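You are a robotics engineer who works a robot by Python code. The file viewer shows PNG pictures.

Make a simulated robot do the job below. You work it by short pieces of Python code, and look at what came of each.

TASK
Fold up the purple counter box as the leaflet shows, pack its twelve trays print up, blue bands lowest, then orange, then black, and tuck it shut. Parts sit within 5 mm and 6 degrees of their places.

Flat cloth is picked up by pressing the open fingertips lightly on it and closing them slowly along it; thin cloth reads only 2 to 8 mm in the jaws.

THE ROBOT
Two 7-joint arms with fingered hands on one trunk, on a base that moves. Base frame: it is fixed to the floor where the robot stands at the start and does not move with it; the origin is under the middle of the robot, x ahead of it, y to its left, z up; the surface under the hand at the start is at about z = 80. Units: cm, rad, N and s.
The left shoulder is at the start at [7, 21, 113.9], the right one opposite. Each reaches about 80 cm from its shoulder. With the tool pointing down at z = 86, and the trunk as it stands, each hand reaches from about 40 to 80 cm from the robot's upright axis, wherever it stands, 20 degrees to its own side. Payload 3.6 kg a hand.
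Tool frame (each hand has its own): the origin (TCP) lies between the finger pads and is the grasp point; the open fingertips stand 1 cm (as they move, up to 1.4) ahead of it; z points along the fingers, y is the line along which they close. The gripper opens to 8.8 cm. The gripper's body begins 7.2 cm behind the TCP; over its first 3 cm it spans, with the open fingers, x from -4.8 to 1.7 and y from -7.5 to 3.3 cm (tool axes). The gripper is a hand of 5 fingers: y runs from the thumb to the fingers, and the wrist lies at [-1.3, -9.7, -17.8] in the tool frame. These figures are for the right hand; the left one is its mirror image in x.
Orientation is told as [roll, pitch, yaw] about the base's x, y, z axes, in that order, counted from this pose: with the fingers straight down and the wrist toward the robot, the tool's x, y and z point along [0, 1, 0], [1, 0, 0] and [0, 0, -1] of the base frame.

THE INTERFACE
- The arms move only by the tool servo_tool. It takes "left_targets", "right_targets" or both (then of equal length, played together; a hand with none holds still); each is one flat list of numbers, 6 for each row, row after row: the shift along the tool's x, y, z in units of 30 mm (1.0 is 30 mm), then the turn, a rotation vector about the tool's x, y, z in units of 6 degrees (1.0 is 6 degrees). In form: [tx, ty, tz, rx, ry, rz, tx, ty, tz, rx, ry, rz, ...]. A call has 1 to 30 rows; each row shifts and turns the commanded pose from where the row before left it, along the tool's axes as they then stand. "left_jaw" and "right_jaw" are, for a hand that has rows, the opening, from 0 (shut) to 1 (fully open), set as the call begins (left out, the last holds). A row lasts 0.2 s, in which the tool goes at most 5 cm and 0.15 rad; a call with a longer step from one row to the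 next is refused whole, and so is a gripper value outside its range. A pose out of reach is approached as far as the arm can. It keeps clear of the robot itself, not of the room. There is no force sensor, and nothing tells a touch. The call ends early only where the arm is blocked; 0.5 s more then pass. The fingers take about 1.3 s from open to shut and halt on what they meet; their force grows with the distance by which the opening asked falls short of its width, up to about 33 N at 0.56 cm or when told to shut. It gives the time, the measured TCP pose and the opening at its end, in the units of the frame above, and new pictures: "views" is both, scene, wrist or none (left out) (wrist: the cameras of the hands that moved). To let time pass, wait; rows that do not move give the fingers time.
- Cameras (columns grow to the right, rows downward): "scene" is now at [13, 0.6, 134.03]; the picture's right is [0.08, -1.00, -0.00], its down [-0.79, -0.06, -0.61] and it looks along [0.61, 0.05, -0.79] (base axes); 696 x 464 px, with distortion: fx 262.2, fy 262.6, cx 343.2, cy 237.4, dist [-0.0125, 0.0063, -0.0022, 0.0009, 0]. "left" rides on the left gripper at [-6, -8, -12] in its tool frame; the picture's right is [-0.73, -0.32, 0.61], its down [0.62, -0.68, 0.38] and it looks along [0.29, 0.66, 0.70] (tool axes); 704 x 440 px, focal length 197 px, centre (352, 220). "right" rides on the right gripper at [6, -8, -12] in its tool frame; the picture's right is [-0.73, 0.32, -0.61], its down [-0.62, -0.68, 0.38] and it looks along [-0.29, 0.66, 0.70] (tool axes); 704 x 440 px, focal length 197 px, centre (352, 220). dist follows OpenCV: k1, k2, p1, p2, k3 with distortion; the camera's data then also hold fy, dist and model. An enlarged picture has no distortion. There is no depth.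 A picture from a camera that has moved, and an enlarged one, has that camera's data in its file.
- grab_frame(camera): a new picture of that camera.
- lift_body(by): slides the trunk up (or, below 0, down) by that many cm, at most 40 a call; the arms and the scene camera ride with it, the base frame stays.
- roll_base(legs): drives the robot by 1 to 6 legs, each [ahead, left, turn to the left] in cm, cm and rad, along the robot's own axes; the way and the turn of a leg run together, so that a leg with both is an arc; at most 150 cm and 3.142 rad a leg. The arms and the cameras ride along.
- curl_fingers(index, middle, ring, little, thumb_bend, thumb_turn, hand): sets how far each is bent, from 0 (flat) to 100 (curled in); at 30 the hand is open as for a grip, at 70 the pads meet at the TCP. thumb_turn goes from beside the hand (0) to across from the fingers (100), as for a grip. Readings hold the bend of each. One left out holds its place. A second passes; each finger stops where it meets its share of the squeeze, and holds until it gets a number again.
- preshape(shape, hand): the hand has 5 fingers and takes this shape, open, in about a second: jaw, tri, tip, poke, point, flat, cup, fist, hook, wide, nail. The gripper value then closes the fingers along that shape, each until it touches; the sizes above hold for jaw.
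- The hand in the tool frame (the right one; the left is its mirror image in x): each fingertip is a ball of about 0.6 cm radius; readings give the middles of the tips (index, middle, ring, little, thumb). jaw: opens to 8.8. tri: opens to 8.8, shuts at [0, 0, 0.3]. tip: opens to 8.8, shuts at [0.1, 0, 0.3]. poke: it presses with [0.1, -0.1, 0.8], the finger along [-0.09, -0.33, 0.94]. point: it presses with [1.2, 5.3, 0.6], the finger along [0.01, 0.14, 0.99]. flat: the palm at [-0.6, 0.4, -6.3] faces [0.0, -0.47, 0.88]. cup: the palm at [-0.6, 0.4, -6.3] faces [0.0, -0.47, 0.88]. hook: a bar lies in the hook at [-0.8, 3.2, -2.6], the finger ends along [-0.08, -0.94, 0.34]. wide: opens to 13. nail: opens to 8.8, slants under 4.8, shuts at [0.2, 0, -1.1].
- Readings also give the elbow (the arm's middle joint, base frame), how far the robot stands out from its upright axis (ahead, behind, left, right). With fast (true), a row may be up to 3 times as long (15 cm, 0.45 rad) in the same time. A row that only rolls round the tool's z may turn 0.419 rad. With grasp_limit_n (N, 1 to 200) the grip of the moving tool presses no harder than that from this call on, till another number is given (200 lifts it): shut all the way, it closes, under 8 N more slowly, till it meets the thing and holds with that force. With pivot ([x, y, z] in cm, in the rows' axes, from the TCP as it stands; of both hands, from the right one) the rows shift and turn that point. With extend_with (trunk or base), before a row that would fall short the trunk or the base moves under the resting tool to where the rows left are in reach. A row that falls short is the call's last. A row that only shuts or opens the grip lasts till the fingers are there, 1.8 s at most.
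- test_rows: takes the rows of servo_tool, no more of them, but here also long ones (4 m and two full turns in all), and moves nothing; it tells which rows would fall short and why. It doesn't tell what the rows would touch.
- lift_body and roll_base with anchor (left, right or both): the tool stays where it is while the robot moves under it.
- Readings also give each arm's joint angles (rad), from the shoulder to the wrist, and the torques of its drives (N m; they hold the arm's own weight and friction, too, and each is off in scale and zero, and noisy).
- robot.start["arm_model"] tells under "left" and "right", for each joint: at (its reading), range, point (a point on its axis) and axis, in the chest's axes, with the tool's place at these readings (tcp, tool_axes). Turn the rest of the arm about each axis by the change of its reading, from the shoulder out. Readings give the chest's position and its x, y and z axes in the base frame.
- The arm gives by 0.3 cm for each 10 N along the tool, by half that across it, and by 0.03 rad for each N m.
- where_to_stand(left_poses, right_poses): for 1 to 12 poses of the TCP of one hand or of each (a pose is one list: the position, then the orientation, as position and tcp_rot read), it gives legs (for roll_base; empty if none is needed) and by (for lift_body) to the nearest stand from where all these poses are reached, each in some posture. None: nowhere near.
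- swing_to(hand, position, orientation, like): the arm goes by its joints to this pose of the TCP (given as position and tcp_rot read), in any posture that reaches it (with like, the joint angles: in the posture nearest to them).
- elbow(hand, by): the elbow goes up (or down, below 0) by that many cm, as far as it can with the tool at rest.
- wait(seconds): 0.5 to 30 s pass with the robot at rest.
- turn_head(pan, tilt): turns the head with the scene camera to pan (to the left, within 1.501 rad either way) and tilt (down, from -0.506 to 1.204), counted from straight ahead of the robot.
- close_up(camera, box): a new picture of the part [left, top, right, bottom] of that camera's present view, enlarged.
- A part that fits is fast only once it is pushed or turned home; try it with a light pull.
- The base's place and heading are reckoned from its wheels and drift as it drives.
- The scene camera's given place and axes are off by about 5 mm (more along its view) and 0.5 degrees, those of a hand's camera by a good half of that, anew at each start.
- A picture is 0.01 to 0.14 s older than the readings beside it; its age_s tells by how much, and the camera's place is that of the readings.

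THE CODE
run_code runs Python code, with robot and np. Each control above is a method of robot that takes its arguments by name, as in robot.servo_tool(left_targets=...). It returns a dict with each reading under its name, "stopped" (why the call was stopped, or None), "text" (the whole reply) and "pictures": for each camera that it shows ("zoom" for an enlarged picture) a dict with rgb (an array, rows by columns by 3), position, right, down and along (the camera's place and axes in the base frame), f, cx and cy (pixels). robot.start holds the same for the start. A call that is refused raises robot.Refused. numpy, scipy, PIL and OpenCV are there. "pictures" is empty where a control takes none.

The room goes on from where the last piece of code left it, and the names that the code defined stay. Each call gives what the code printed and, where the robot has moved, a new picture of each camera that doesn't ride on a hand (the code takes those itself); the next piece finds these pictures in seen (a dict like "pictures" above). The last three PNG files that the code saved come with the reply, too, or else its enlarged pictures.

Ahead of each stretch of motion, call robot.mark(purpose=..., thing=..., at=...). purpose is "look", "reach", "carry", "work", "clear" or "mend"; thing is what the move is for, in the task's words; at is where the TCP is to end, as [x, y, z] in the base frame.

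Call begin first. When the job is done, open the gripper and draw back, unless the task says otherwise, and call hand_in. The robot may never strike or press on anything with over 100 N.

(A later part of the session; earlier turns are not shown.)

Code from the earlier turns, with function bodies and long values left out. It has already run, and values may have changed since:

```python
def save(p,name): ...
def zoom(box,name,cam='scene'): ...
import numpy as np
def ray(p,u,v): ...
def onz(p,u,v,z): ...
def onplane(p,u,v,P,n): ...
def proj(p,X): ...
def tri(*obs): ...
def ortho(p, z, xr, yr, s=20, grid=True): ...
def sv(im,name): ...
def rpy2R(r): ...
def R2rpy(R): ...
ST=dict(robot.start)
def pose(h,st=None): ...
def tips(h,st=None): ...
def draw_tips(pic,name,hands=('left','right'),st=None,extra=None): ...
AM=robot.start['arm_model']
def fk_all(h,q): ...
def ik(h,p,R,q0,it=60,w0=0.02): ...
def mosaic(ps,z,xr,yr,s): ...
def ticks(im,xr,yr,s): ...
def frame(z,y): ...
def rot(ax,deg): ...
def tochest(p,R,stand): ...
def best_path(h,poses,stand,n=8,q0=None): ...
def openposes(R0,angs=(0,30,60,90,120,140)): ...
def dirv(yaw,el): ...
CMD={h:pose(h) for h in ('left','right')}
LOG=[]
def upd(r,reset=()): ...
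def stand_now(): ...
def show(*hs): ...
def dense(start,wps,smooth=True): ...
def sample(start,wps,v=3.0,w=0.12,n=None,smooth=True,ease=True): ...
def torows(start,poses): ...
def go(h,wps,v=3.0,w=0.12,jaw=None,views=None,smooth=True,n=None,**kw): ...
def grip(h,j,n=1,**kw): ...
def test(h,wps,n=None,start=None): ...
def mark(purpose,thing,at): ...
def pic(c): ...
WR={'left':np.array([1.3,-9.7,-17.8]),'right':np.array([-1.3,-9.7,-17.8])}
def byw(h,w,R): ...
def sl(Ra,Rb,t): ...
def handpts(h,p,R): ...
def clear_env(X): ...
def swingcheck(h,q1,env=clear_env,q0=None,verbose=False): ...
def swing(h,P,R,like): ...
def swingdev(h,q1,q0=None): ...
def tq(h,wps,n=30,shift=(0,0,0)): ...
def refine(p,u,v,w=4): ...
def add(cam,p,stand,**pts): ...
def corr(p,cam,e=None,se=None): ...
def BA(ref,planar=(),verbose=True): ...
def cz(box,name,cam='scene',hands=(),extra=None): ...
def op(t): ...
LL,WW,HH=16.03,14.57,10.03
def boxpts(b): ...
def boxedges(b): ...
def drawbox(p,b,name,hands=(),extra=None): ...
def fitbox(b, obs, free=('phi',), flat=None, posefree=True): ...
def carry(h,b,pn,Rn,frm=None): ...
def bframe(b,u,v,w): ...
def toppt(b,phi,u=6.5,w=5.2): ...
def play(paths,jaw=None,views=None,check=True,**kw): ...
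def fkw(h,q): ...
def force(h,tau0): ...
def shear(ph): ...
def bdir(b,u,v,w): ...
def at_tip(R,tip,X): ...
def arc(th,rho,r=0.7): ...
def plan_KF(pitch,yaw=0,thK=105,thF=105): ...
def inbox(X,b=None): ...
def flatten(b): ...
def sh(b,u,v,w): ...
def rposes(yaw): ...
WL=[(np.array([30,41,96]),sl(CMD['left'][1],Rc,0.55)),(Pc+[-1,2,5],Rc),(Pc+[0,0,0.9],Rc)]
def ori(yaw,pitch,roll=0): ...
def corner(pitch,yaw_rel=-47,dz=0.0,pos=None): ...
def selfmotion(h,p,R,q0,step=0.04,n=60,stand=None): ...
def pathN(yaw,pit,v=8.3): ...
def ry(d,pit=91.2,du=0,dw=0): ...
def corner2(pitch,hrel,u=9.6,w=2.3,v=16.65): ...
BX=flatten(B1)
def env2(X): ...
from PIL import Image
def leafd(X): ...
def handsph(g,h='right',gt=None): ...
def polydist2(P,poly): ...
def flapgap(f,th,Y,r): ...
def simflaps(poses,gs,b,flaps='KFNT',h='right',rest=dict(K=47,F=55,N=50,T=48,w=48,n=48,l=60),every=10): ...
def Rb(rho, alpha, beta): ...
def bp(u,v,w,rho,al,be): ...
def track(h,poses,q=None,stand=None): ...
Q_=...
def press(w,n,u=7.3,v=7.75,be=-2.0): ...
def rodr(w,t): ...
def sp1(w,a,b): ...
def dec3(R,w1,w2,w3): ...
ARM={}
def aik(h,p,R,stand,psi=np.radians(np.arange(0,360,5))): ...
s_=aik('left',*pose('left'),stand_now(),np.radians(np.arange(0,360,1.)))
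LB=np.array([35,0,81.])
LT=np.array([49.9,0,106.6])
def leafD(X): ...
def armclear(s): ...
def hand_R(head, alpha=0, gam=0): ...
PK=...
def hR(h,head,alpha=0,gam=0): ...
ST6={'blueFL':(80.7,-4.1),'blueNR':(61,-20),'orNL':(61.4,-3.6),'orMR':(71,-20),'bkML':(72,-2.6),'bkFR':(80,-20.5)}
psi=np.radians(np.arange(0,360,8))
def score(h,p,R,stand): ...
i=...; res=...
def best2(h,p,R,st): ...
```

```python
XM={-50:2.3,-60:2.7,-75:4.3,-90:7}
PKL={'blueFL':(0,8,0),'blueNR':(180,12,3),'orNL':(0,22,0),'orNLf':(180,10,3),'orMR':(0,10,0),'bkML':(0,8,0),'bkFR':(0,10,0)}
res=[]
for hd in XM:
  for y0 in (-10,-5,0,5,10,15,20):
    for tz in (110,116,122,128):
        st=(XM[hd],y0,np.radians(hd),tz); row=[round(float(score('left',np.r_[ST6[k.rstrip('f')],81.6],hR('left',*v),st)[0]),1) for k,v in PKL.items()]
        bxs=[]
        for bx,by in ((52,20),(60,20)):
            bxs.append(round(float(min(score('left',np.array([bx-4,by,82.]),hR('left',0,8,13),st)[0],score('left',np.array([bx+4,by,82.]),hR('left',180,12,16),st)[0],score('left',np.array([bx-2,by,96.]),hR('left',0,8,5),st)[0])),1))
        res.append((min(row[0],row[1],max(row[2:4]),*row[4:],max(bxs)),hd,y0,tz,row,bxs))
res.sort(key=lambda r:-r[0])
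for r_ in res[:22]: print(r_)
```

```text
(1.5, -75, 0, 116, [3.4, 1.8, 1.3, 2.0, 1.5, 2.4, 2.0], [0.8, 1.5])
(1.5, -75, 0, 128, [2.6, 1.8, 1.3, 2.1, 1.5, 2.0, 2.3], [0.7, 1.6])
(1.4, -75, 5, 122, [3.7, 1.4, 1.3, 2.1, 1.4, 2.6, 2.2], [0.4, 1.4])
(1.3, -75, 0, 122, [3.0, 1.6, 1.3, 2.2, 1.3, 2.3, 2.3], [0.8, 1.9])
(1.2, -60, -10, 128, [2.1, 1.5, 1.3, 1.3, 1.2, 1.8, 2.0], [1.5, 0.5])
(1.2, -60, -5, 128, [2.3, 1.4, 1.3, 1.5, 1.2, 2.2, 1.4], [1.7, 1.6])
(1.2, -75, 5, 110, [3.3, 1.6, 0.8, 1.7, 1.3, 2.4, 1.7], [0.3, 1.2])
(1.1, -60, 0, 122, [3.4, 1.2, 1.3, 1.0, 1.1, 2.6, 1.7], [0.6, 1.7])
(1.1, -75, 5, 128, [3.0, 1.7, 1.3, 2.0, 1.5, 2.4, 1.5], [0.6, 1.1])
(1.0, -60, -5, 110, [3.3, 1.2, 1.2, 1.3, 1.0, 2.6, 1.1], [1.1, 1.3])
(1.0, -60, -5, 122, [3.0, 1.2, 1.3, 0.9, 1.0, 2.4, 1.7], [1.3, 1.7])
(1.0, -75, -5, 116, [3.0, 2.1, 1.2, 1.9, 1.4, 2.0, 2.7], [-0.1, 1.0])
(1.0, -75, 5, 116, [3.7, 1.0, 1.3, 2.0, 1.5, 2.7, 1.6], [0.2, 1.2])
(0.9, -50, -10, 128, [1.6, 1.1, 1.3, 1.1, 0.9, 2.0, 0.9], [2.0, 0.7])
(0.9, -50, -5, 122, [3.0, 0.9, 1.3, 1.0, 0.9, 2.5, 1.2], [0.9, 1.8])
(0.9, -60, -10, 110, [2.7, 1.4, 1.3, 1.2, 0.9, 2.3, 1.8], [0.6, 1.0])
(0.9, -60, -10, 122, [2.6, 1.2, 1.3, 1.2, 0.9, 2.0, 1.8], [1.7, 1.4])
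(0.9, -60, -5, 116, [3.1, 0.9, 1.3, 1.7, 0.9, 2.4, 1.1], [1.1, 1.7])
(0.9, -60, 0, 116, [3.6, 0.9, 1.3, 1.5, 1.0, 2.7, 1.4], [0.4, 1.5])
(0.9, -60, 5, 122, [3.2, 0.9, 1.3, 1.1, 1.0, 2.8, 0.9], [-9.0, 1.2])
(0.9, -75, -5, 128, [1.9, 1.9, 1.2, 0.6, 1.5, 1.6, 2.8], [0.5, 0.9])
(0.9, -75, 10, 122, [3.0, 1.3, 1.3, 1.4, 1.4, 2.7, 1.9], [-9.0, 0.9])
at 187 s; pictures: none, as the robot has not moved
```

```python
def swiv(h,p,R,st,step=15,lim=0.02):
    ps=np.radians(np.arange(0,360,step)); s=aik(h,p,R,st,ps)
    if s is None: print('far'); return
    c=armclear(s); e=(s['W']-s['S'])/s['d']; up=np.array([0,0,1.])-e*e[2]; up/=np.linalg.norm(up); lf=np.cross(up,e); ang=np.degrees(np.arctan2((s['E']-s['S'])@lf,(s['E']-s['S'])@up))
    for i in sorted(np.where(s['m']>lim)[0],key=lambda i:(s['q'][i,5]>0,s['q'][i,2]>0,ang[i])):
        if abs(ang[i])<130: print('   sw %4.0f clr %4.1f m %.2f'%(ang[i],c[i],s['m'][i]),s['q'][i].round(1),s['E'][i].round(0))
S1=(4.3,3,np.radians(-75),124)
for k in ('blueFL','blueNR','orMR'):
    print(k); swiv('left',np.r_[ST6[k.rstrip('f')],81.6],hR('left',*PKL[k]),S1,step=20)
print('B'); swiv('left',np.array([56,20,82.]),hR('left',0,8,13),S1,step=20)
print('A'); swiv('left',np.array([64,20,82.]),hR('left',180,12,16),S1,step=20)
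```

```text
blueFL
   sw   32 clr 10.7 m 0.71 [ 0.1  1.6 -1.2  1.3  0.5 -0.3  2.3] [ 56.   9. 123.]
   sw  112 clr  8.7 m 0.05 [ 2.6  2.3 -2.5  1.3  0.6 -0.8  0.9] [ 47.  15. 106.]
   sw -128 clr -5.1 m 0.40 [ 0.7  0.4  1.8  1.3 -0.3 -1.  -0.6] [ 44. -11. 103.]
   sw -108 clr -5.2 m 0.48 [ 0.9  0.4  2.   1.3 -0.5 -0.9 -0.8] [ 46. -14. 107.]
   sw  -88 clr -1.3 m 0.41 [ 1.1  0.5  2.2  1.3 -0.6 -0.8 -1. ] [ 49. -15. 112.]
   sw  -68 clr  3.3 m 0.24 [ 1.3  0.7  2.3  1.3 -0.7 -0.7 -1.3] [ 52. -14. 116.]
   sw  -48 clr  6.6 m 0.08 [ 1.5  0.8  2.5  1.3 -0.7 -0.6 -1.6] [ 54. -11. 120.]
   sw   72 clr 10.4 m 0.27 [-0.9  1.2  0.4  1.3  0.7 -0.6  1.4] [ 53.  16. 115.]
   sw   92 clr  9.7 m 0.45 [-0.7  1.   0.5  1.3  0.7 -0.7  1.2] [ 50.  16. 111.]
   sw  112 clr  8.7 m 0.58 [-0.5  0.8  0.6  1.3  0.6 -0.8  0.9] [ 47.  15. 106.]
   sw   32 clr 10.7 m 0.20 [ 0.1  1.6 -1.2  1.3 -2.7  0.3 -0.9] [ 56.   9. 123.]
   sw  112 clr  8.7 m 0.05 [ 2.6  2.3 -2.5  1.3 -2.6  0.8 -2.2] [ 47.  15. 106.]
   sw -128 clr -5.1 m 0.03 [0.7 0.4 1.8 1.3 2.8 1.  2.6] [ 44. -11. 103.]
   sw -108 clr -5.2 m 0.17 [0.9 0.4 2.  1.3 2.7 0.9 2.3] [ 46. -14. 107.]
   sw  -88 clr -1.3 m 0.29 [1.1 0.5 2.2 1.3 2.6 0.8 2.1] [ 49. -15. 112.]
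   sw  -68 clr  3.3 m 0.24 [1.3 0.7 2.3 1.3 2.5 0.7 1.8] [ 52. -14. 116.]
   sw  -48 clr  6.6 m 0.08 [1.5 0.8 2.5 1.3 2.4 0.6 1.6] [ 54. -11. 120.]
   sw   72 clr 10.4 m 0.27 [-0.9  1.2  0.4  1.3 -2.4  0.6 -1.7] [ 53.  16. 115.]
   sw   92 clr  9.7 m 0.38 [-0.7  1.   0.5  1.3 -2.5  0.7 -2. ] [ 50.  16. 111.]
   sw  112 clr  8.7 m 0.29 [-0.5  0.8  0.6  1.3 -2.6  0.8 -2.2] [ 47.  15. 106.]
blueNR
   sw   56 clr  7.1 m 0.30 [ 1.1  1.3 -1.8  1.1  2.5 -1.1 -2.5] [ 57.   1. 118.]
   sw   76 clr  5.0 m 0.16 [ 0.4  1.3 -0.9  1.1  2.1 -1.3 -2.4] [ 56.   3. 115.]
   sw  -44 clr  3.9 m 0.04 [ 1.5  0.5  2.5  1.1 -1.9 -1.4  2.8] [ 49. -19. 120.]
   sw   56 clr  7.1 m 0.30 [ 1.1  1.3 -1.8  1.1 -0.7  1.1  0.6] [ 57.   1. 118.]
   sw   76 clr  5.0 m 0.16 [ 0.4  1.3 -0.9  1.1 -1.   1.3  0.7] [ 56.   3. 115.]
   sw  -44 clr  3.9 m 0.04 [ 1.5  0.5  2.5  1.1  1.2  1.4 -0.3] [ 49. -19. 120.]
orMR
   sw   48 clr  4.7 m 0.12 [ 1.5  1.4 -2.4  1.6  0.5 -0.8  2.4] [ 57.   2. 122.]
   sw   68 clr  3.6 m 0.53 [ 0.1  1.4 -0.8  1.6  0.5 -0.9  2.1] [ 56.   7. 117.]
   sw   88 clr  1.8 m 0.42 [-0.3  1.2 -0.2  1.6  0.4 -1.   1.8] [ 53.  10. 111.]
   sw -112 clr -5.1 m 0.33 [ 0.9 -0.1  1.7  1.6 -0.5 -0.9 -0.4] [ 33. -21. 105.]
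   sw  -92 clr -5.0 m 0.39 [ 1.1 -0.   2.   1.6 -0.5 -0.7 -0.7] [ 36. -24. 110.]
   sw  -72 clr -4.3 m 0.36 [ 1.4  0.1  2.2  1.6 -0.5 -0.6 -1.1] [ 39. -25. 116.]
   sw  -52 clr -1.1 m 0.14 [ 1.5  0.3  2.4  1.6 -0.4 -0.5 -1.5] [ 44. -23. 121.]
   sw  108 clr  1.0 m 0.33 [-0.3  0.9  0.1  1.6  0.3 -1.1  1.5] [ 50.  10. 106.]
   sw  128 clr -0.1 m 0.27 [-0.2  0.7  0.3  1.6  0.2 -1.1  1.2] [ 46.   9. 101.]
   sw   48 clr  4.7 m 0.12 [ 1.5  1.4 -2.4  1.6 -2.6  0.8 -0.8] [ 57.   2. 122.]
   sw   68 clr  3.6 m 0.22 [ 0.1  1.4 -0.8  1.6 -2.6  0.9 -1.1] [ 56.   7. 117.]
   sw   88 clr  1.8 m 0.14 [-0.3  1.2 -0.2  1.6 -2.7  1.  -1.4] [ 53.  10. 111.]
   sw -112 clr -5.1 m 0.23 [ 0.9 -0.1  1.7  1.6  2.6  0.9  2.7] [ 33. -21. 105.]
   sw  -92 clr -5.0 m 0.26 [ 1.1 -0.   2.   1.6  2.6  0.7  2.4] [ 36. -24. 110.]
   sw  -72 clr -4.3 m 0.22 [1.4 0.1 2.2 1.6 2.6 0.6 2.1] [ 39. -25. 116.]
   sw  -52 clr -1.1 m 0.09 [1.5 0.3 2.4 1.6 2.8 0.5 1.7] [ 44. -23. 121.]
   sw  108 clr  1.0 m 0.04 [-0.3  0.9  0.1  1.6 -2.8  1.1 -1.6] [ 50.  10. 106.]
B
   sw  -32 clr 16.8 m 0.37 [ 0.2  1.8 -2.2  1.9 -1.  -0.8 -2.4] [ 55.  12. 128.]
   sw  -52 clr 12.4 m 0.34 [ 1.8  1.4  2.2  1.9 -0.9 -1.1 -2.2] [ 57.   6. 123.]
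   sw  108 clr 14.2 m 0.17 [-1.  -0.   1.2  1.9  0.9 -1.   0.2] [ 22.  27. 106.]
   sw  128 clr  8.5 m 0.16 [-0.7 -0.1  1.4  1.9  0.8 -1.2  0. ] [ 21.  21. 101.]
   sw  -32 clr 16.8 m 0.37 [ 0.2  1.8 -2.2  1.9  2.1  0.8  0.7] [ 55.  12. 128.]
   sw  -52 clr 12.4 m 0.34 [1.8 1.4 2.2 1.9 2.2 1.1 0.9] [ 57.   6. 123.]
   sw  108 clr 14.2 m 0.09 [-1.  -0.   1.2  1.9 -2.2  1.  -2.9] [ 22.  27. 106.]
A
   sw  -26 clr 14.6 m 0.26 [-0.5  1.7 -1.5  1.3 -2.6 -1.   2.3] [ 56.   9. 125.]
   sw   14 clr 18.7 m 0.05 [ 1.2  1.9 -2.5  1.3  2.8 -0.9  2.8] [ 52.  19. 126.]
   sw  -66 clr  7.2 m 0.04 [ 1.2  1.2  2.5  1.3 -1.9 -1.3  2. ] [ 57.   1. 118.]
   sw  -46 clr 11.2 m 0.15 [ 1.6  1.3  2.4  1.3 -2.2 -1.1  2.1] [ 57.   5. 122.]
   sw  -26 clr 14.6 m 0.26 [ 2.7  1.4  1.7  1.3 -2.6 -1.   2.3] [ 56.   9. 125.]
   sw  -26 clr 14.6 m 0.45 [-0.5  1.7 -1.5  1.3  0.5  1.  -0.9] [ 56.   9. 125.]
   sw   -6 clr 17.0 m 0.19 [ 0.7  1.8 -2.4  1.3  0.1  0.9 -0.6] [ 55.  14. 126.]
   sw   14 clr 18.7 m 0.05 [ 1.2  1.9 -2.5  1.3 -0.3  0.9 -0.4] [ 52.  19. 126.]
   sw   34 clr 19.7 m 0.08 [ 1.4  2.1 -2.5  1.3 -0.7  1.  -0.1] [ 49.  23. 124.]
   sw   54 clr 20.2 m 0.18 [ 1.7  2.2 -2.4  1.3 -1.1  1.2  0. ] [ 46.  25. 120.]
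   sw   74 clr 20.2 m 0.03 [ 1.9  2.4 -2.3  1.3 -1.4  1.4  0.1] [ 43.  26. 116.]
   sw  -66 clr  7.2 m 0.04 [ 1.2  1.2  2.5  1.3  1.2  1.3 -1.1] [ 57.   1. 118.]
   sw  -46 clr 11.2 m 0.15 [ 1.6  1.3  2.4  1.3  0.9  1.1 -1. ] [ 57.   5. 122.]
   sw  -26 clr 14.6 m 0.31 [ 2.7  1.4  1.7  1.3  0.5  1.  -0.9] [ 56.   9. 125.]
at 187 s; pictures: none, as the robot has not moved
```

```python
p0=corr(robot.start['pictures']['scene'],'scene')
im=ortho(p0,83.7,(52,90),(-32,8),s=24,grid=True); Image.fromarray(im).save('a.png')
def rng_(h,p,R,st,cl=2.0,lim=0.05):
    ps=np.radians(np.arange(0,360,4)); s=aik(h,p,R,st,ps)
    if s is None: return 'far'
    c=armclear(s); e=(s['W']-s['S'])/s['d']; up=np.array([0,0,1.])-e*e[2]; up/=np.linalg.norm(up); lf=np.cross(up,e); ang=np.degrees(np.arctan2((s['E']-s['S'])@lf,(s['E']-s['S'])@up))
    k=(s['m']>lim)&(c>cl)&(s['q'][:,2]<0.3)&(s['q'][:,1]<1.45)
    return '--' if not k.any() else '%d..%d(m%.2f c%.0f)'%(ang[k].min(),ang[k].max(),s['m'][k].max(),c[k].max())
for hd,x in ((-35,3),(-45,2.5),(-55,2.6),(-65,3.2)):
  for y0 in (-12,-6,0,6):
    for tz in (122,130):
        st=(x,y0,np.radians(hd),tz)
        print(hd,y0,tz,[rng_('left',np.r_[ST6[k.rstrip('f')],81.6],hR('left',*v),st) for k,v in PKL.items() if k!='bkML'])
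```

```text
-35 -12 122 ['38..154(m0.90 c7)', '40..56(m0.12 c3)', '53..133(m0.62 c4)', '41..57(m0.12 c7)', '--', '37..45(m0.22 c3)']
-35 -12 130 ['28..108(m0.50 c4)', 'far', '38..142(m0.87 c4)', '30..54(m0.13 c5)', '--', 'far']
-35 -6 122 ['38..170(m0.85 c8)', '--', '54..146(m0.62 c4)', '41..57(m0.13 c8)', '--', '--']
-35 -6 130 ['26..142(m0.39 c4)', 'far', '41..161(m0.82 c4)', '31..51(m0.11 c5)', '--', 'far']
-35 0 122 ['-179..176(m0.79 c9)', 'far', '53..145(m0.62 c4)', '39..59(m0.13 c8)', '--', 'far']
-35 0 130 ['far', 'far', '44..176(m0.72 c4)', '--', '--', 'far']
-35 6 122 ['-176..179(m0.57 c9)', 'far', '51..147(m0.56 c4)', '37..41(m0.07 c7)', '--', 'far']
-35 6 130 ['far', 'far', '-179..176(m0.65 c4)', 'far', 'far', 'far']
-45 -12 122 ['40..144(m0.96 c7)', '41..69(m0.19 c5)', '--', '43..59(m0.14 c7)', '47..55(m0.27 c3)', '38..66(m0.71 c5)']
-45 -12 130 ['24..116(m0.70 c6)', '31..71(m0.17 c4)', '29..113(m0.64 c4)', '26..62(m0.20 c6)', '38..54(m0.46 c3)', '28..60(m0.52 c3)']
-45 -6 122 ['41..157(m0.89 c9)', '39..63(m0.16 c4)', '66..118(m0.56 c4)', '44..64(m0.17 c8)', '45..57(m0.34 c3)', '36..56(m0.46 c4)']
-45 -6 130 ['25..145(m0.68 c7)', 'far', '35..131(m0.81 c4)', '31..67(m0.21 c7)', '37..49(m0.31 c3)', 'far']
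-45 0 122 ['41..165(m0.84 c10)', '--', '53..145(m0.58 c4)', '41..65(m0.18 c9)', '43..43(m0.09 c2)', '--']
-45 0 130 ['27..167(m0.57 c7)', 'far', '43..151(m0.73 c4)', '29..65(m0.18 c7)', '--', 'far']
-45 6 122 ['39..175(m0.80 c10)', 'far', '52..148(m0.55 c4)', '38..66(m0.16 c10)', '--', 'far']
-45 6 130 ['far', 'far', '43..171(m0.64 c4)', '29..53(m0.09 c6)', '--', 'far']
-55 -12 122 ['63..107(m1.02 c7)', '43..75(m0.24 c7)', '--', '--', '52..60(m0.54 c3)', '43..71(m0.83 c6)']
-55 -12 130 ['16..108(m0.83 c7)', '30..78(m0.28 c7)', '30..78(m0.23 c4)', '23..63(m0.26 c7)', '38..62(m0.78 c4)', '27..79(m0.80 c6)']
-55 -6 122 ['43..127(m0.98 c9)', '41..77(m0.24 c6)', '--', '46..66(m0.19 c9)', '50..66(m0.59 c3)', '41..77(m0.79 c6)']
-55 -6 130 ['21..137(m0.85 c8)', '29..81(m0.23 c5)', '28..100(m0.45 c4)', '28..72(m0.27 c8)', '37..65(m0.73 c4)', '26..78(m0.62 c5)']
-55 0 122 ['43..143(m0.88 c10)', '39..75(m0.19 c5)', '63..103(m0.47 c4)', '47..71(m0.21 c10)', '44..68(m0.57 c3)', '35..71(m0.77 c5)']
-55 0 130 ['26..146(m0.81 c8)', 'far', '40..124(m0.72 c4)', '29..73(m0.27 c9)', '36..64(m0.71 c3)', 'far']
-55 6 122 ['40..156(m0.80 c11)', '--', '55..135(m0.55 c4)', '44..72(m0.23 c10)', '43..59(m0.44 c3)', '--']
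-55 6 130 ['25..161(m0.69 c9)', 'far', '44..144(m0.65 c4)', '28..76(m0.24 c9)', '--', 'far']
-65 -12 122 ['--', '49..77(m0.17 c7)', '--', '--', '--', '45..73(m0.88 c7)']
-65 -12 130 ['6..94(m0.89 c8)', '26..82(m0.35 c8)', '--', '12..64(m0.32 c8)', '33..61(m0.78 c4)', '23..83(m0.96 c8)']
-65 -6 122 ['--', '46..78(m0.29 c7)', '--', '--', '55..67(m0.58 c3)', '43..83(m0.82 c7)']
-65 -6 130 ['14..106(m0.95 c9)', '29..85(m0.33 c8)', '64..64(m0.06 c4)', '20..68(m0.34 c9)', '36..68(m0.73 c4)', '25..85(m0.86 c7)']
-65 0 122 ['61..101(m0.82 c10)', '40..80(m0.27 c7)', '--', '65..69(m0.12 c10)', '49..77(m0.58 c4)', '40..92(m0.77 c7)']
-65 0 130 ['18..118(m0.95 c9)', '28..84(m0.28 c6)', '36..92(m0.32 c4)', '26..78(m0.35 c9)', '35..71(m0.69 c4)', '24..84(m0.68 c6)']
-65 6 122 ['46..126(m0.87 c11)', '39..79(m0.22 c5)', '--', '46..74(m0.26 c11)', '48..88(m0.55 c4)', '35..91(m0.75 c5)']
-65 6 130 ['24..136(m0.89 c10)', '--', '41..113(m0.56 c4)', '27..79(m0.33 c10)', '35..71(m0.68 c3)', 'far']
at 187 s; pictures: a.png
```

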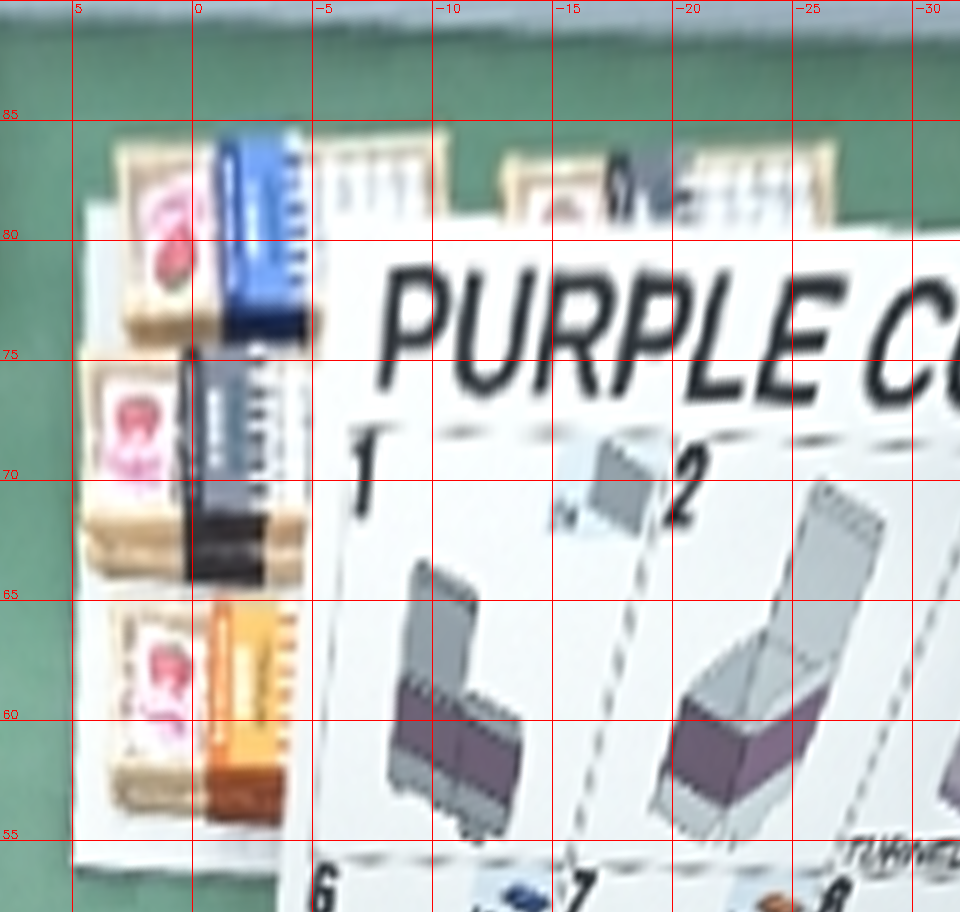

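```python
print([(i,c,round(s['time'])) for i,(c,p,s) in enumerate(LOG)])
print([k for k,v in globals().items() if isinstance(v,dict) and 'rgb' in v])
for c in ('left','right'):
    pp=corr(robot.start['pictures'][c],c); im=Image.fromarray(np.asarray(pp['rgb']).astype(np.uint8)).resize((1408,880),Image.LANCZOS); im.save(c[0]+'.png')
```

```text
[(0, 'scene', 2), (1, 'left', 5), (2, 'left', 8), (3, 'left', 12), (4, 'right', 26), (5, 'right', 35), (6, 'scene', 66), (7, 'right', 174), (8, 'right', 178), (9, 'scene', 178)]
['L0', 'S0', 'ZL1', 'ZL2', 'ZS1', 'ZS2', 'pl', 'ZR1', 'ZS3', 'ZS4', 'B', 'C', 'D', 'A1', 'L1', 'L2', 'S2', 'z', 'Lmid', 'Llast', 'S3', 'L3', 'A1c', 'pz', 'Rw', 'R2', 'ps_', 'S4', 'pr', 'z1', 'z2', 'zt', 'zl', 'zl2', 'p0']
at 187 s; pictures: l.png, r.png
```

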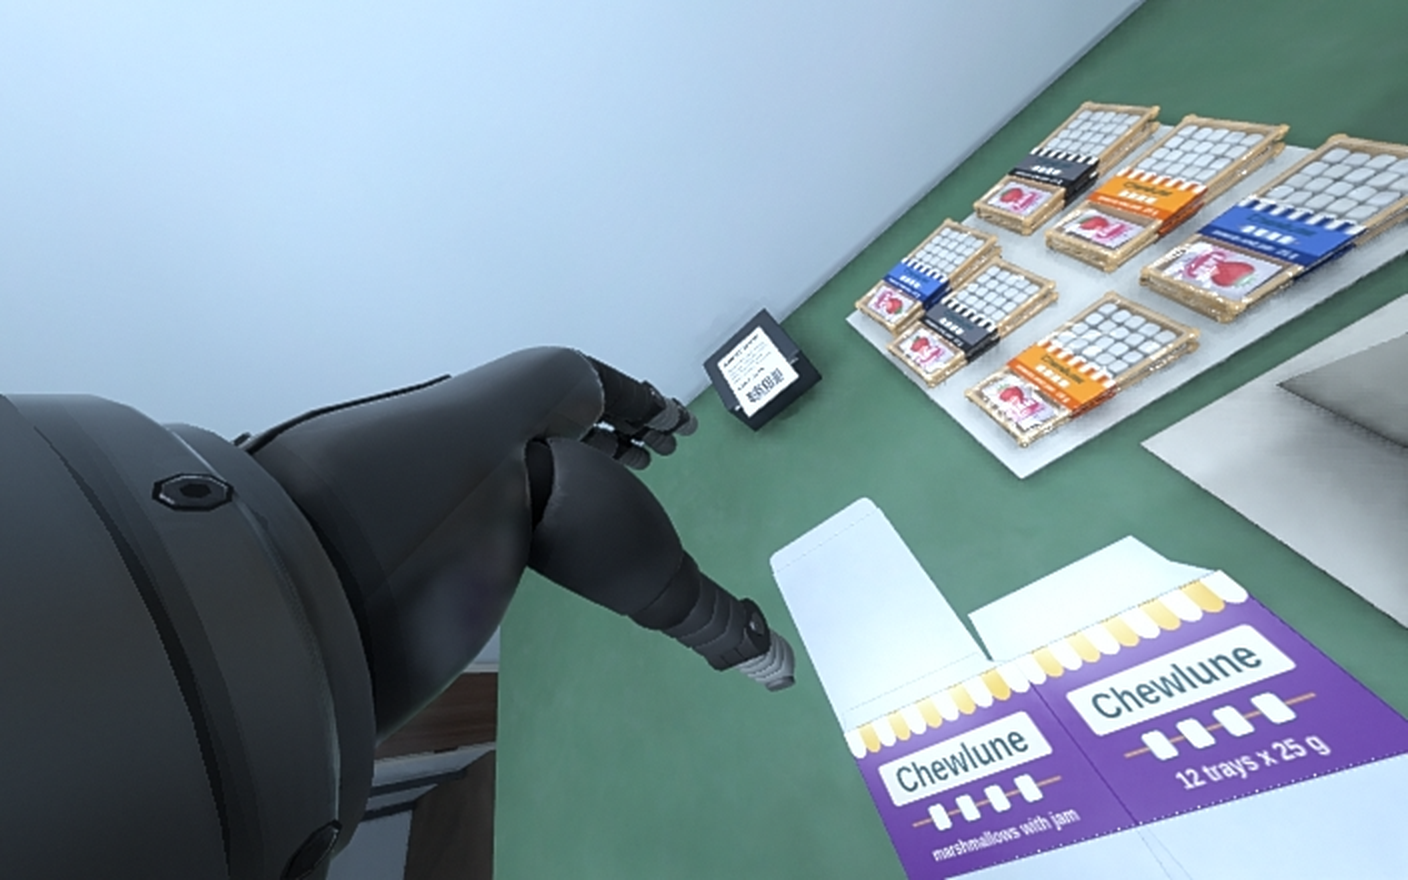

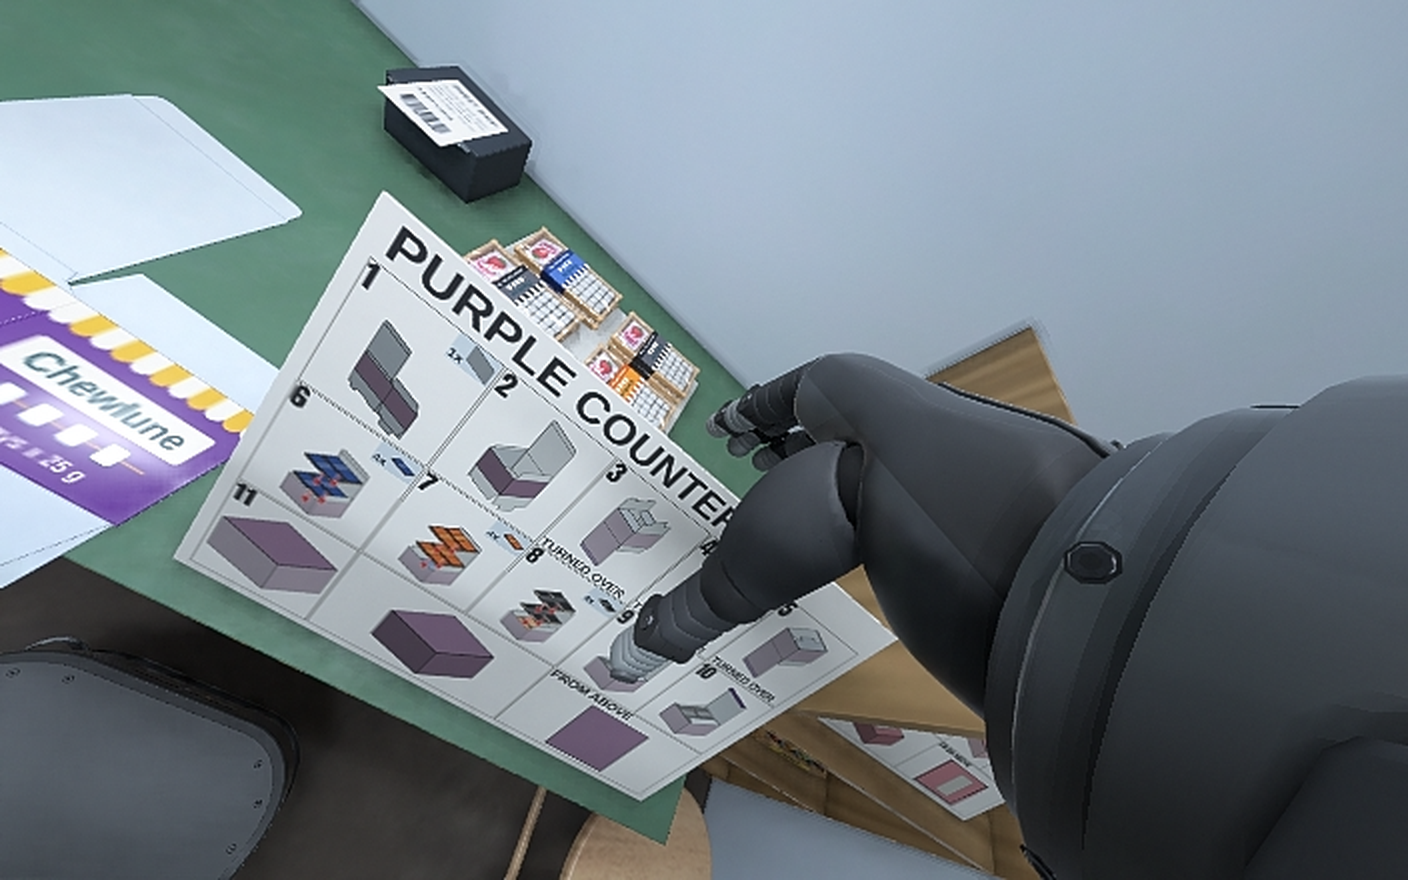

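```python
pl0=corr(robot.start['pictures']['left'],'left'); pr0=corr(robot.start['pictures']['right'],'right')
im=ortho(pl0,83.7,(48,88),(-32,8),s=24,grid=True); Image.fromarray(im).save('a.png')
print('strut foot',onz(pl0,640,192,80.4),onz(pl0,704,166,80.4),'plate corner',onz(pl0,571,221.5,80.4))
for (u,v) in ((40,640),(120,650),(250,690),(290,725),(298,750),(285,810)):
    print((u,v),[onz(pr0,u/2,v/2,z)[:2].round(1) for z in (5,15,25)])
print('top',[[onz(pr0,u/2,v/2,z)[:2].round(1) for z in (15,25,35)] for (u,v) in ((70,655),(230,700),(280,750),(265,830))])
print('table edge',onz(pr0,62/2,557/2,80),onz(pr0,667/2,845/2,80))
print('leaflet corners',tri((pr0,385/2,191/2),(corr(LOG[9][1],'scene'),964/2,233/2)),tri((pr0,174/2,557/2),(corr(LOG[9][1],'scene'),905/2,500/2)))
```

```text
strut foot [ 52.59 -11.22  80.4 ] [ 51.47 -17.35  80.4 ] plate corner [53.89 -2.96 80.4 ]
(40, 640) [array([19.8, 22.2]), array([21. , 19.1]), array([22.2, 15.9])]
(120, 650) [array([22. , 13.9]), array([23.1, 11.4]), array([24.1,  8.9])]
(250, 690) [array([23.5, -5.2]), array([24.4, -6.1]), array([25.3, -6.9])]
(290, 725) [array([ 21.2, -14.6]), array([ 22.3, -14.6]), array([ 23.4, -14.7])]
(298, 750) [array([ 18.6, -18.6]), array([ 19.9, -18.3]), array([ 21.3, -18.1])]
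(285, 810) [array([ 11.3, -23.4]), array([ 13.2, -22.8]), array([ 15.2, -22.1])]
top [[array([20.7, 15.1]), array([21.9, 12.3]), array([23.2,  9.5])], [array([22.5, -4.9]), array([23.5, -5.9]), array([24.6, -6.9])], [array([ 19.2, -16.1]), array([ 20.6, -16. ]), array([ 22., -16.])], [array([ 10.6, -22.2]), array([ 12.8, -21.6]), array([ 15., -21.])]]
table edge [32.62  1.55 80.  ] [ 31.39 -49.31  80.  ]
leaflet corners (array([ 49.68,  -2.99, 106.64]), [0.09, 0.09]) (array([34.81, -2.5 , 80.54]), [0.15, 0.15])
at 187 s; pictures: a.png
```

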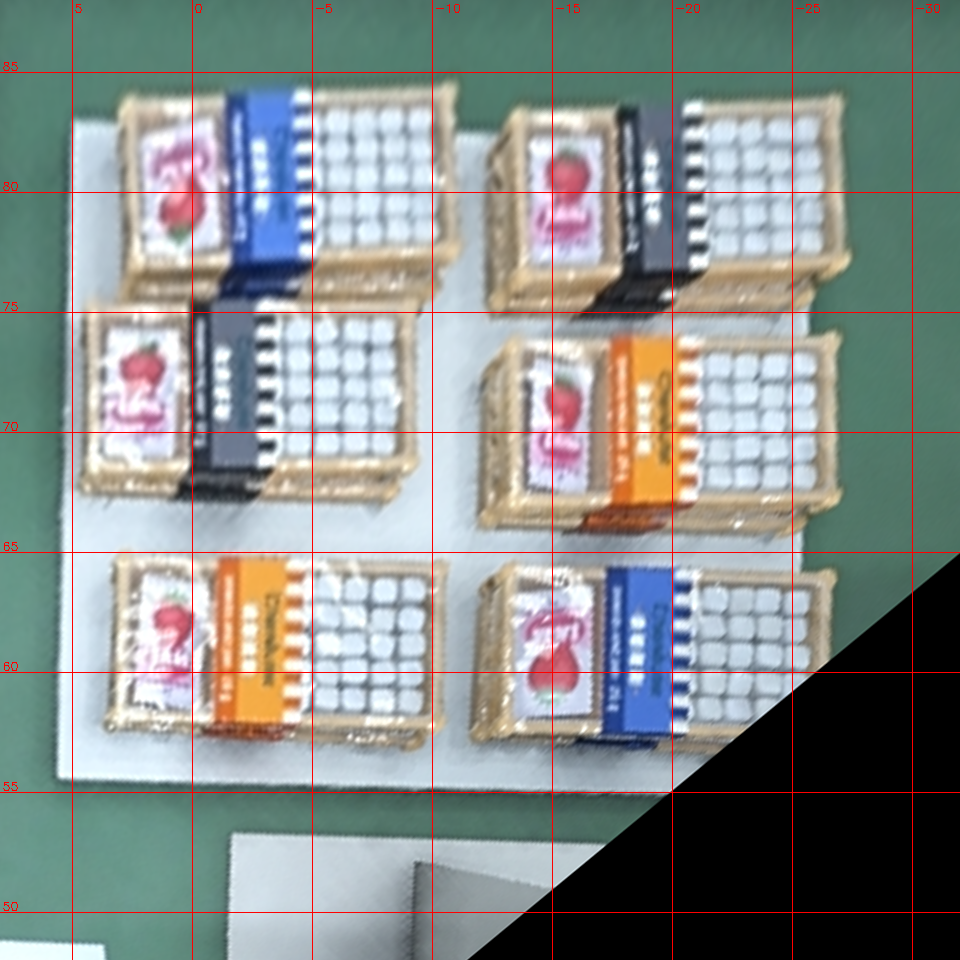

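```python
BX['p']=BX['p']+0.4*BX['R'][:,2]
Rp=CMD['right'][1]
WRt=[(bframe(BX,7.4,7.9,-3.5),Rp),(bframe(BX,8.6,9.2,-9.5),Rb(48,40,3)),(np.array([27.,9,93]),Rb(42,48,8))]
ps=sample(pose('right'),WRt,n=60,ease=False)
A=simflaps(ps,[5]*60,dict(BX,K=90,F=88,N=90,T=88),every=6)
print(track('right',ps)[::12].round(2)); print(tq('right',WRt))
def Rpin(b,al=25): return frame(bdir(b,0,-np.sin(np.radians(al)),-np.cos(np.radians(al))),bdir(b,-1,0,0))
RP=Rpin(BX); PP=bframe(BX,14.57,7.0,7.6); Rl=CMD['left'][1]
WL=[(CMD['left'][0]+[0,0,2.5],Rl),(bframe(BX,12,20,11),sl(Rl,RP,0.4)),(bframe(BX,14.4,14.5,15.5),sl(Rl,RP,0.85)),(PP-6.0*RP[:,2],RP)]
def wallclear(h,p,R,g,b,top=True):
    Sp,Nm=handsph(g,h); Y=inbox(p+Sp[:,:3]@R.T,b); out={}
    for nm,lo,hi in (('T',[0,0,0],[0,LL,HH+3.95*top]),('N',[WW,0,0],[WW,LL,HH+1.4*top]),('F',[0,LL,0],[WW,LL,HH]),('K',[0,0,0],[WW,0,HH])):
        d=np.linalg.norm(np.maximum(np.maximum(np.array(lo)-Y,Y-np.array(hi)),0),axis=1)-Sp[:,3]; out[nm]=(round(float(d.min()),1),Nm[d.argmin()])
    return out
ps=sample(CMD['left'],WL,n=14,ease=False)+[(PP-k*RP[:,2],RP) for k in (4,2,0)]
Q_=track('left',ps)
for (p,R),q in zip(ps,Q_): print(inbox(p).round(1),wallclear('left',p,R,2.6,BX),q.round(2))
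print(tq('left',WL+[(PP,RP)]))
```

```text
0  K  86 oth    0.0 | F  85 oidx   0.0 | N  84 oth    0.0 | T  83 oidx   0.0 | idx [ 3.4 11.5 -1. ] th [10.9  4.9 -1. ] tbl 4.3
6  K  60 oth    0.0 | F  60 oidx   0.0 | N  51 oth    0.0 | T  54 oidx   0.0 | idx [ 3.7 11.3 -3.4] th [11.2  4.7 -3.5] tbl 4.1
12  K  47 oth    1.6 | F  55 oidx   1.8 | N  50 oth    2.1 | T  48 oidx   0.9 | idx [ 4.2 11.7 -5.7] th [11.5  5.  -6.1] tbl 4.4
18  K  47 oth    4.2 | F  55 oidx   4.0 | N  50 oth    4.4 | T  48 oidx   2.3 | idx [ 4.7 12.4 -7.8] th [12.   5.5 -8.6] tbl 5.0
24  K  47 oth    6.7 | F  55 oidx   6.3 | N  50 oidx   6.3 | T  48 oidx   3.9 | idx [  5.6  13.  -10. ] th [ 12.7   6.  -11. ] tbl 5.5
30  K  47 oth    9.2 | F  55 oidx   8.5 | N  50 oidx   7.8 | T  48 oidx   5.9 | idx [  6.5  13.6 -12.1] th [ 13.5   6.6 -13.2] tbl 6.0
36  K  47 oth   11.6 | F  55 oidx  10.7 | N  50 oidx   9.5 | T  48 oidx   8.1 | idx [  7.6  14.3 -14.2] th [ 14.5   7.1 -15.5] tbl 12.4
42  K  47 oth   14.0 | F  55 oidx  12.8 | N  50 oidx  11.4 | T  48 oidx  10.4 | idx [  8.8  14.9 -16.2] th [ 15.6   7.6 -17.6] tbl 13.2
48  K  47 oth   16.4 | F  55 oidx  14.9 | N  50 oidx  13.3 | T  48 oidx  12.7 | idx [ 10.2  15.5 -18.2] th [ 16.8   8.1 -19.7] tbl 13.9
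54  K  47 oth   18.8 | F  55 oidx  16.8 | N  50 oidx  15.3 | T  48 oidx  15.0 | idx [ 11.7  16.1 -20. ] th [ 18.2   8.7 -21.7] tbl 14.6
Traceback (most recent call last):
  File "code125", line 5, in <module>
    A=simflaps(ps,[5]*60,dict(BX,K=90,F=88,N=90,T=88),every=6)
  File "code107", line 38, in simflaps
    print(j,s,'idx',Y[0].round(1),'th',Y[40].round(1),'tbl %.1f'%((X[on,2]-Sp[on,3]).min()-80))
                                                                  ~~~~~~~~~~~~~~~~~~~~~~^^
ValueError: zero-size array to reduction operation minimum which has no identity
at 187 s; pictures: none, as the robot has not moved
```

```python
print(track('right',ps)[::12].round(2)); print(tq('right',WRt))
def Rpin(b,al=25): return frame(bdir(b,0,-np.sin(np.radians(al)),-np.cos(np.radians(al))),bdir(b,-1,0,0))
RP=Rpin(BX); PP=bframe(BX,14.57,7.0,7.6); Rl=CMD['left'][1]
WL=[(CMD['left'][0]+[0,0,2.5],Rl),(bframe(BX,12,20,11),sl(Rl,RP,0.4)),(bframe(BX,14.4,14.5,15.5),sl(Rl,RP,0.85)),(PP-6.0*RP[:,2],RP)]
def wallclear(h,p,R,g,b,top=True):
    Sp,Nm=handsph(g,h); Y=inbox(p+Sp[:,:3]@R.T,b); out={}
    for nm,lo,hi in (('T',[0,0,0],[0,LL,HH+3.95*top]),('N',[WW,0,0],[WW,LL,HH+1.4*top]),('F',[0,LL,0],[WW,LL,HH]),('K',[0,0,0],[WW,0,HH])):
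        d=np.linalg.norm(np.maximum(np.maximum(np.array(lo)-Y,Y-np.array(hi)),0),axis=1)-Sp[:,3]; out[nm]=(round(float(d.min()),1),Nm[d.argmin()])
    return out
ps=sample(CMD['left'],WL,n=14,ease=False)+[(PP-k*RP[:,2],RP) for k in (4,2,0)]
Q_=track('left',ps)
for (p,R),q in zip(ps,Q_): print(inbox(p).round(1),wallclear('left',p,R,2.6,BX),q.round(2))
print(tq('left',WL+[(PP,RP)]))
```

```text
[[ 0.59  0.29 -1.07  1.58 -0.88 -0.71  2.18]
 [ 0.55  0.45 -1.07  1.75 -0.82 -0.72  2.13]
 [ 0.53  0.62 -1.08  1.94 -0.75 -0.75  2.04]
 [ 0.48  0.77 -1.08  2.12 -0.74 -0.81  1.99]
 [ 0.41  0.92 -1.08  2.28 -0.76 -0.87  1.97]]
every row is in reach
[ 8.  18.6  4.1] {'T': (5.0, 'ring'), 'N': (4.0, 'th'), 'F': (1.6, 'mid'), 'K': (17.6, 'mid')} [ 1.47  0.63 -1.34  1.51  1.3  -1.11  0.29]
[ 8.3 19.2  4.6] {'T': (5.4, 'ring'), 'N': (4.1, 'th'), 'F': (2.1, 'mid'), 'K': (18.1, 'mid')} [ 1.45  0.66 -1.3   1.49  1.38 -1.1   0.27]
[ 9.1 19.5  6. ] {'T': (6.3, 'ring'), 'N': (3.8, 'th'), 'F': (2.4, 'mid'), 'K': (18.5, 'mid')} [ 1.43  0.7  -1.26  1.48  1.47 -1.09  0.23]
[10.2 19.8  7.8] {'T': (7.3, 'ring+'), 'N': (3.3, 'th'), 'F': (2.6, 'ring'), 'K': (18.6, 'ring')} [ 1.39  0.76 -1.22  1.46  1.58 -1.09  0.17]
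[11.2 19.9  9.6] {'T': (8.2, 'ring+'), 'N': (3.1, 'th'), 'F': (2.7, 'mid'), 'K': (18.6, 'ring')} [ 1.36  0.8  -1.18  1.43  1.68 -1.09  0.12]
[12. 20. 11.] {'T': (8.8, 'lit+'), 'N': (3.1, 'th'), 'F': (3.0, 'mid'), 'K': (18.6, 'ring')} [ 1.32  0.83 -1.14  1.39  1.78 -1.1   0.07]
[12.6 19.7 12.1] {'T': (9.1, 'ring+'), 'N': (3.0, 'th'), 'F': (3.2, 'mid'), 'K': (18.4, 'ring')} [ 1.29  0.85 -1.1   1.34  1.87 -1.1   0.03]
[13.1 19.  13.2] {'T': (9.3, 'ring+'), 'N': (2.9, 'th'), 'F': (3.3, 'idx'), 'K': (17.7, 'ring')} [ 1.24  0.86 -1.07  1.29  1.95 -1.11 -0.02]
[13.6 17.9 14.2] {'T': (9.6, 'ring+'), 'N': (3.0, 'th'), 'F': (3.4, 'idx'), 'K': (16.8, 'ring')} [ 1.19  0.87 -1.04  1.22  2.04 -1.12 -0.07]
[14.  16.6 15. ] {'T': (10.0, 'mid+'), 'N': (3.5, 'th'), 'F': (3.7, 'idx'), 'K': (15.7, 'ring')} [ 1.13  0.86 -1.01  1.16  2.12 -1.13 -0.12]
[14.3 15.3 15.4] {'T': (10.2, 'idx+'), 'N': (3.8, 'idx'), 'F': (4.2, 'idx'), 'K': (14.5, 'ring')} [ 1.08  0.85 -0.98  1.1   2.2  -1.15 -0.16]
[14.5 13.6 15.3] {'T': (10.3, 'idx+'), 'N': (3.7, 'idx'), 'F': (4.6, 'idx'), 'K': (12.7, 'ring')} [ 1.03  0.82 -0.96  1.04  2.26 -1.16 -0.19]
[14.6 11.5 14.3] {'T': (10.2, 'idx+'), 'N': (2.9, 'idx'), 'F': (5.1, 'idx'), 'K': (10.3, 'ring')} [ 0.96  0.8  -0.94  1.02  2.31 -1.14 -0.22]
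[14.6  9.5 13. ] {'T': (9.9, 'idx+'), 'N': (2.2, 'idx'), 'F': (6.0, 'idx+'), 'K': (7.8, 'ring')} [ 0.91  0.77 -0.92  1.01  2.35 -1.11 -0.24]
[14.6  8.7 11.2] {'T': (9.8, 'idx+'), 'N': (2.0, 'th'), 'F': (5.7, 'idx+'), 'K': (6.3, 'ring')} [ 0.87  0.78 -0.93  1.08  2.35 -1.05 -0.23]
[14.6  7.8  9.4] {'T': (9.8, 'idx+'), 'N': (2.0, 'th'), 'F': (5.4, 'idxP+'), 'K': (4.9, 'lit')} [ 0.84  0.78 -0.94  1.14  2.34 -1.   -0.21]
[14.6  7.   7.6] {'T': (9.8, 'idx+'), 'N': (1.4, 'palm'), 'F': (5.2, 'idxP+'), 'K': (3.6, 'lit')} [ 0.82  0.77 -0.95  1.19  2.33 -0.94 -0.2 ]
every row is in reach
at 189 s; pictures: scene
```

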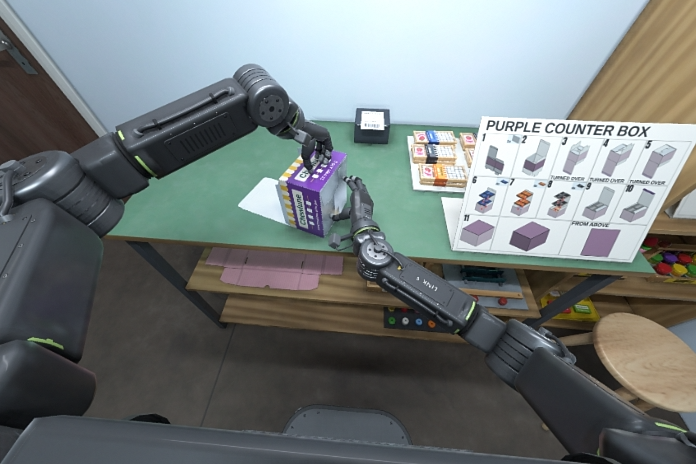

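```python
pr_=sample(CMD['right'],WRt,v=2.4,w=0.1); pl_=sample(CMD['left'],WL,v=2.6,w=0.125)
pl_=[CMD['left']]*2+pl_
mark('reach','purple counter box',WL[-1][0])
r=play({'right':pr_,'left':pl_})
show(); print(len(pr_),len(pl_),ST['time'])
z=cz([215,130,435,277],'z.png',hands=('left',))
drawbox(z,dict(BX,T=48),'z.png',hands=('left',))
zl_=corr(pic('left'),'left'); drawbox(zl_,dict(BX,T=48),'l.png',hands=('left',))
```

```text
left p [41.58 41.57 89.62] z [-0.34 -0.84 -0.42] y [ 0.93 -0.37  0.  ] err [-0.03 -0.11  0.03] 0.4deg gap 3.16 q [ 0.91  0.79 -0.94  1.05  2.37 -1.1  -0.24]
right p [27.21  8.74 93.07] z [ 0.7   0.44 -0.56] y [ 0.67 -0.12  0.74] err [ 0.21 -0.26  0.07] 0.5deg gap 8.55 q [ 0.35  1.08 -1.08  2.44 -0.83 -0.94  1.99]
12 15 193.9
at 194 s; pictures: scene, z.png, l.png
```

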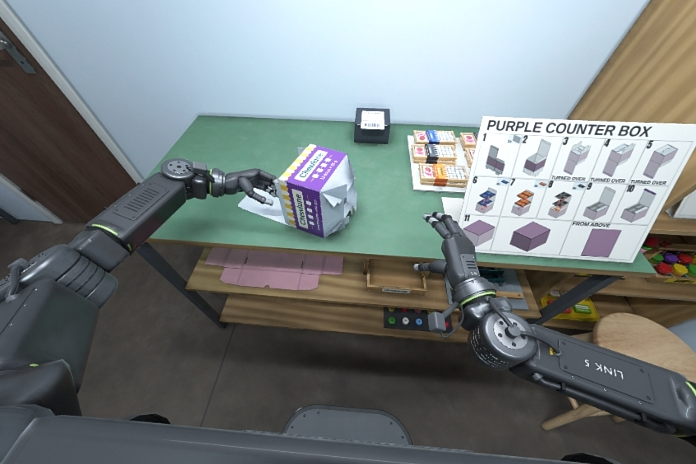

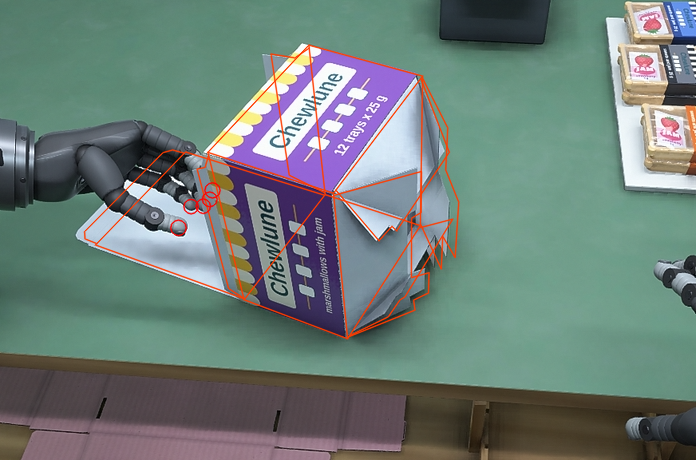

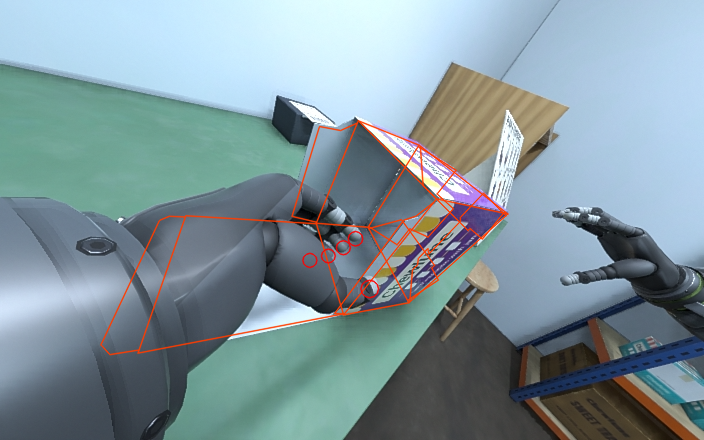

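```python
z=cz([235,135,375,245],'z.png',hands=('left',))
im=Image.open('z.png'); im.resize((im.width*2,im.height*2),Image.LANCZOS).save('z.png')
zl_=cz([240,100,520,330],'l.png',cam='left',hands=('left',))
print(ST['left_fingertips'],ST['left_bend']); print(robot.test_rows(left_targets=[0.0]*6)['text']); print(tips('left'))
```

```text
[[-0.5, 2.07, 0.34], [0.87, 2.14, 0.33], [2.34, 2.21, -0.03], [3.57, 2.3, -1.02], [0.02, -2.21, 0.22]] [56.0, 57.0, 56.0, 56.0, 55.0, 100.0]
every row is in reach
left fingertips at the last pose, as now bent (base frame): [[43.4, 40.5, 89.9], [43.6, 41.0, 88.6], [44.0, 41.8, 87.5], [44.6, 43.1, 86.7], [39.5, 42.3, 89.5]]
[[43.31 40.32 89.93]
 [43.59 40.84 88.69]
 [44.01 41.69 87.51]
 [44.62 42.97 86.82]
 [39.46 42.21 89.51]]
at 194 s; pictures: scene, z.png, l.png
```

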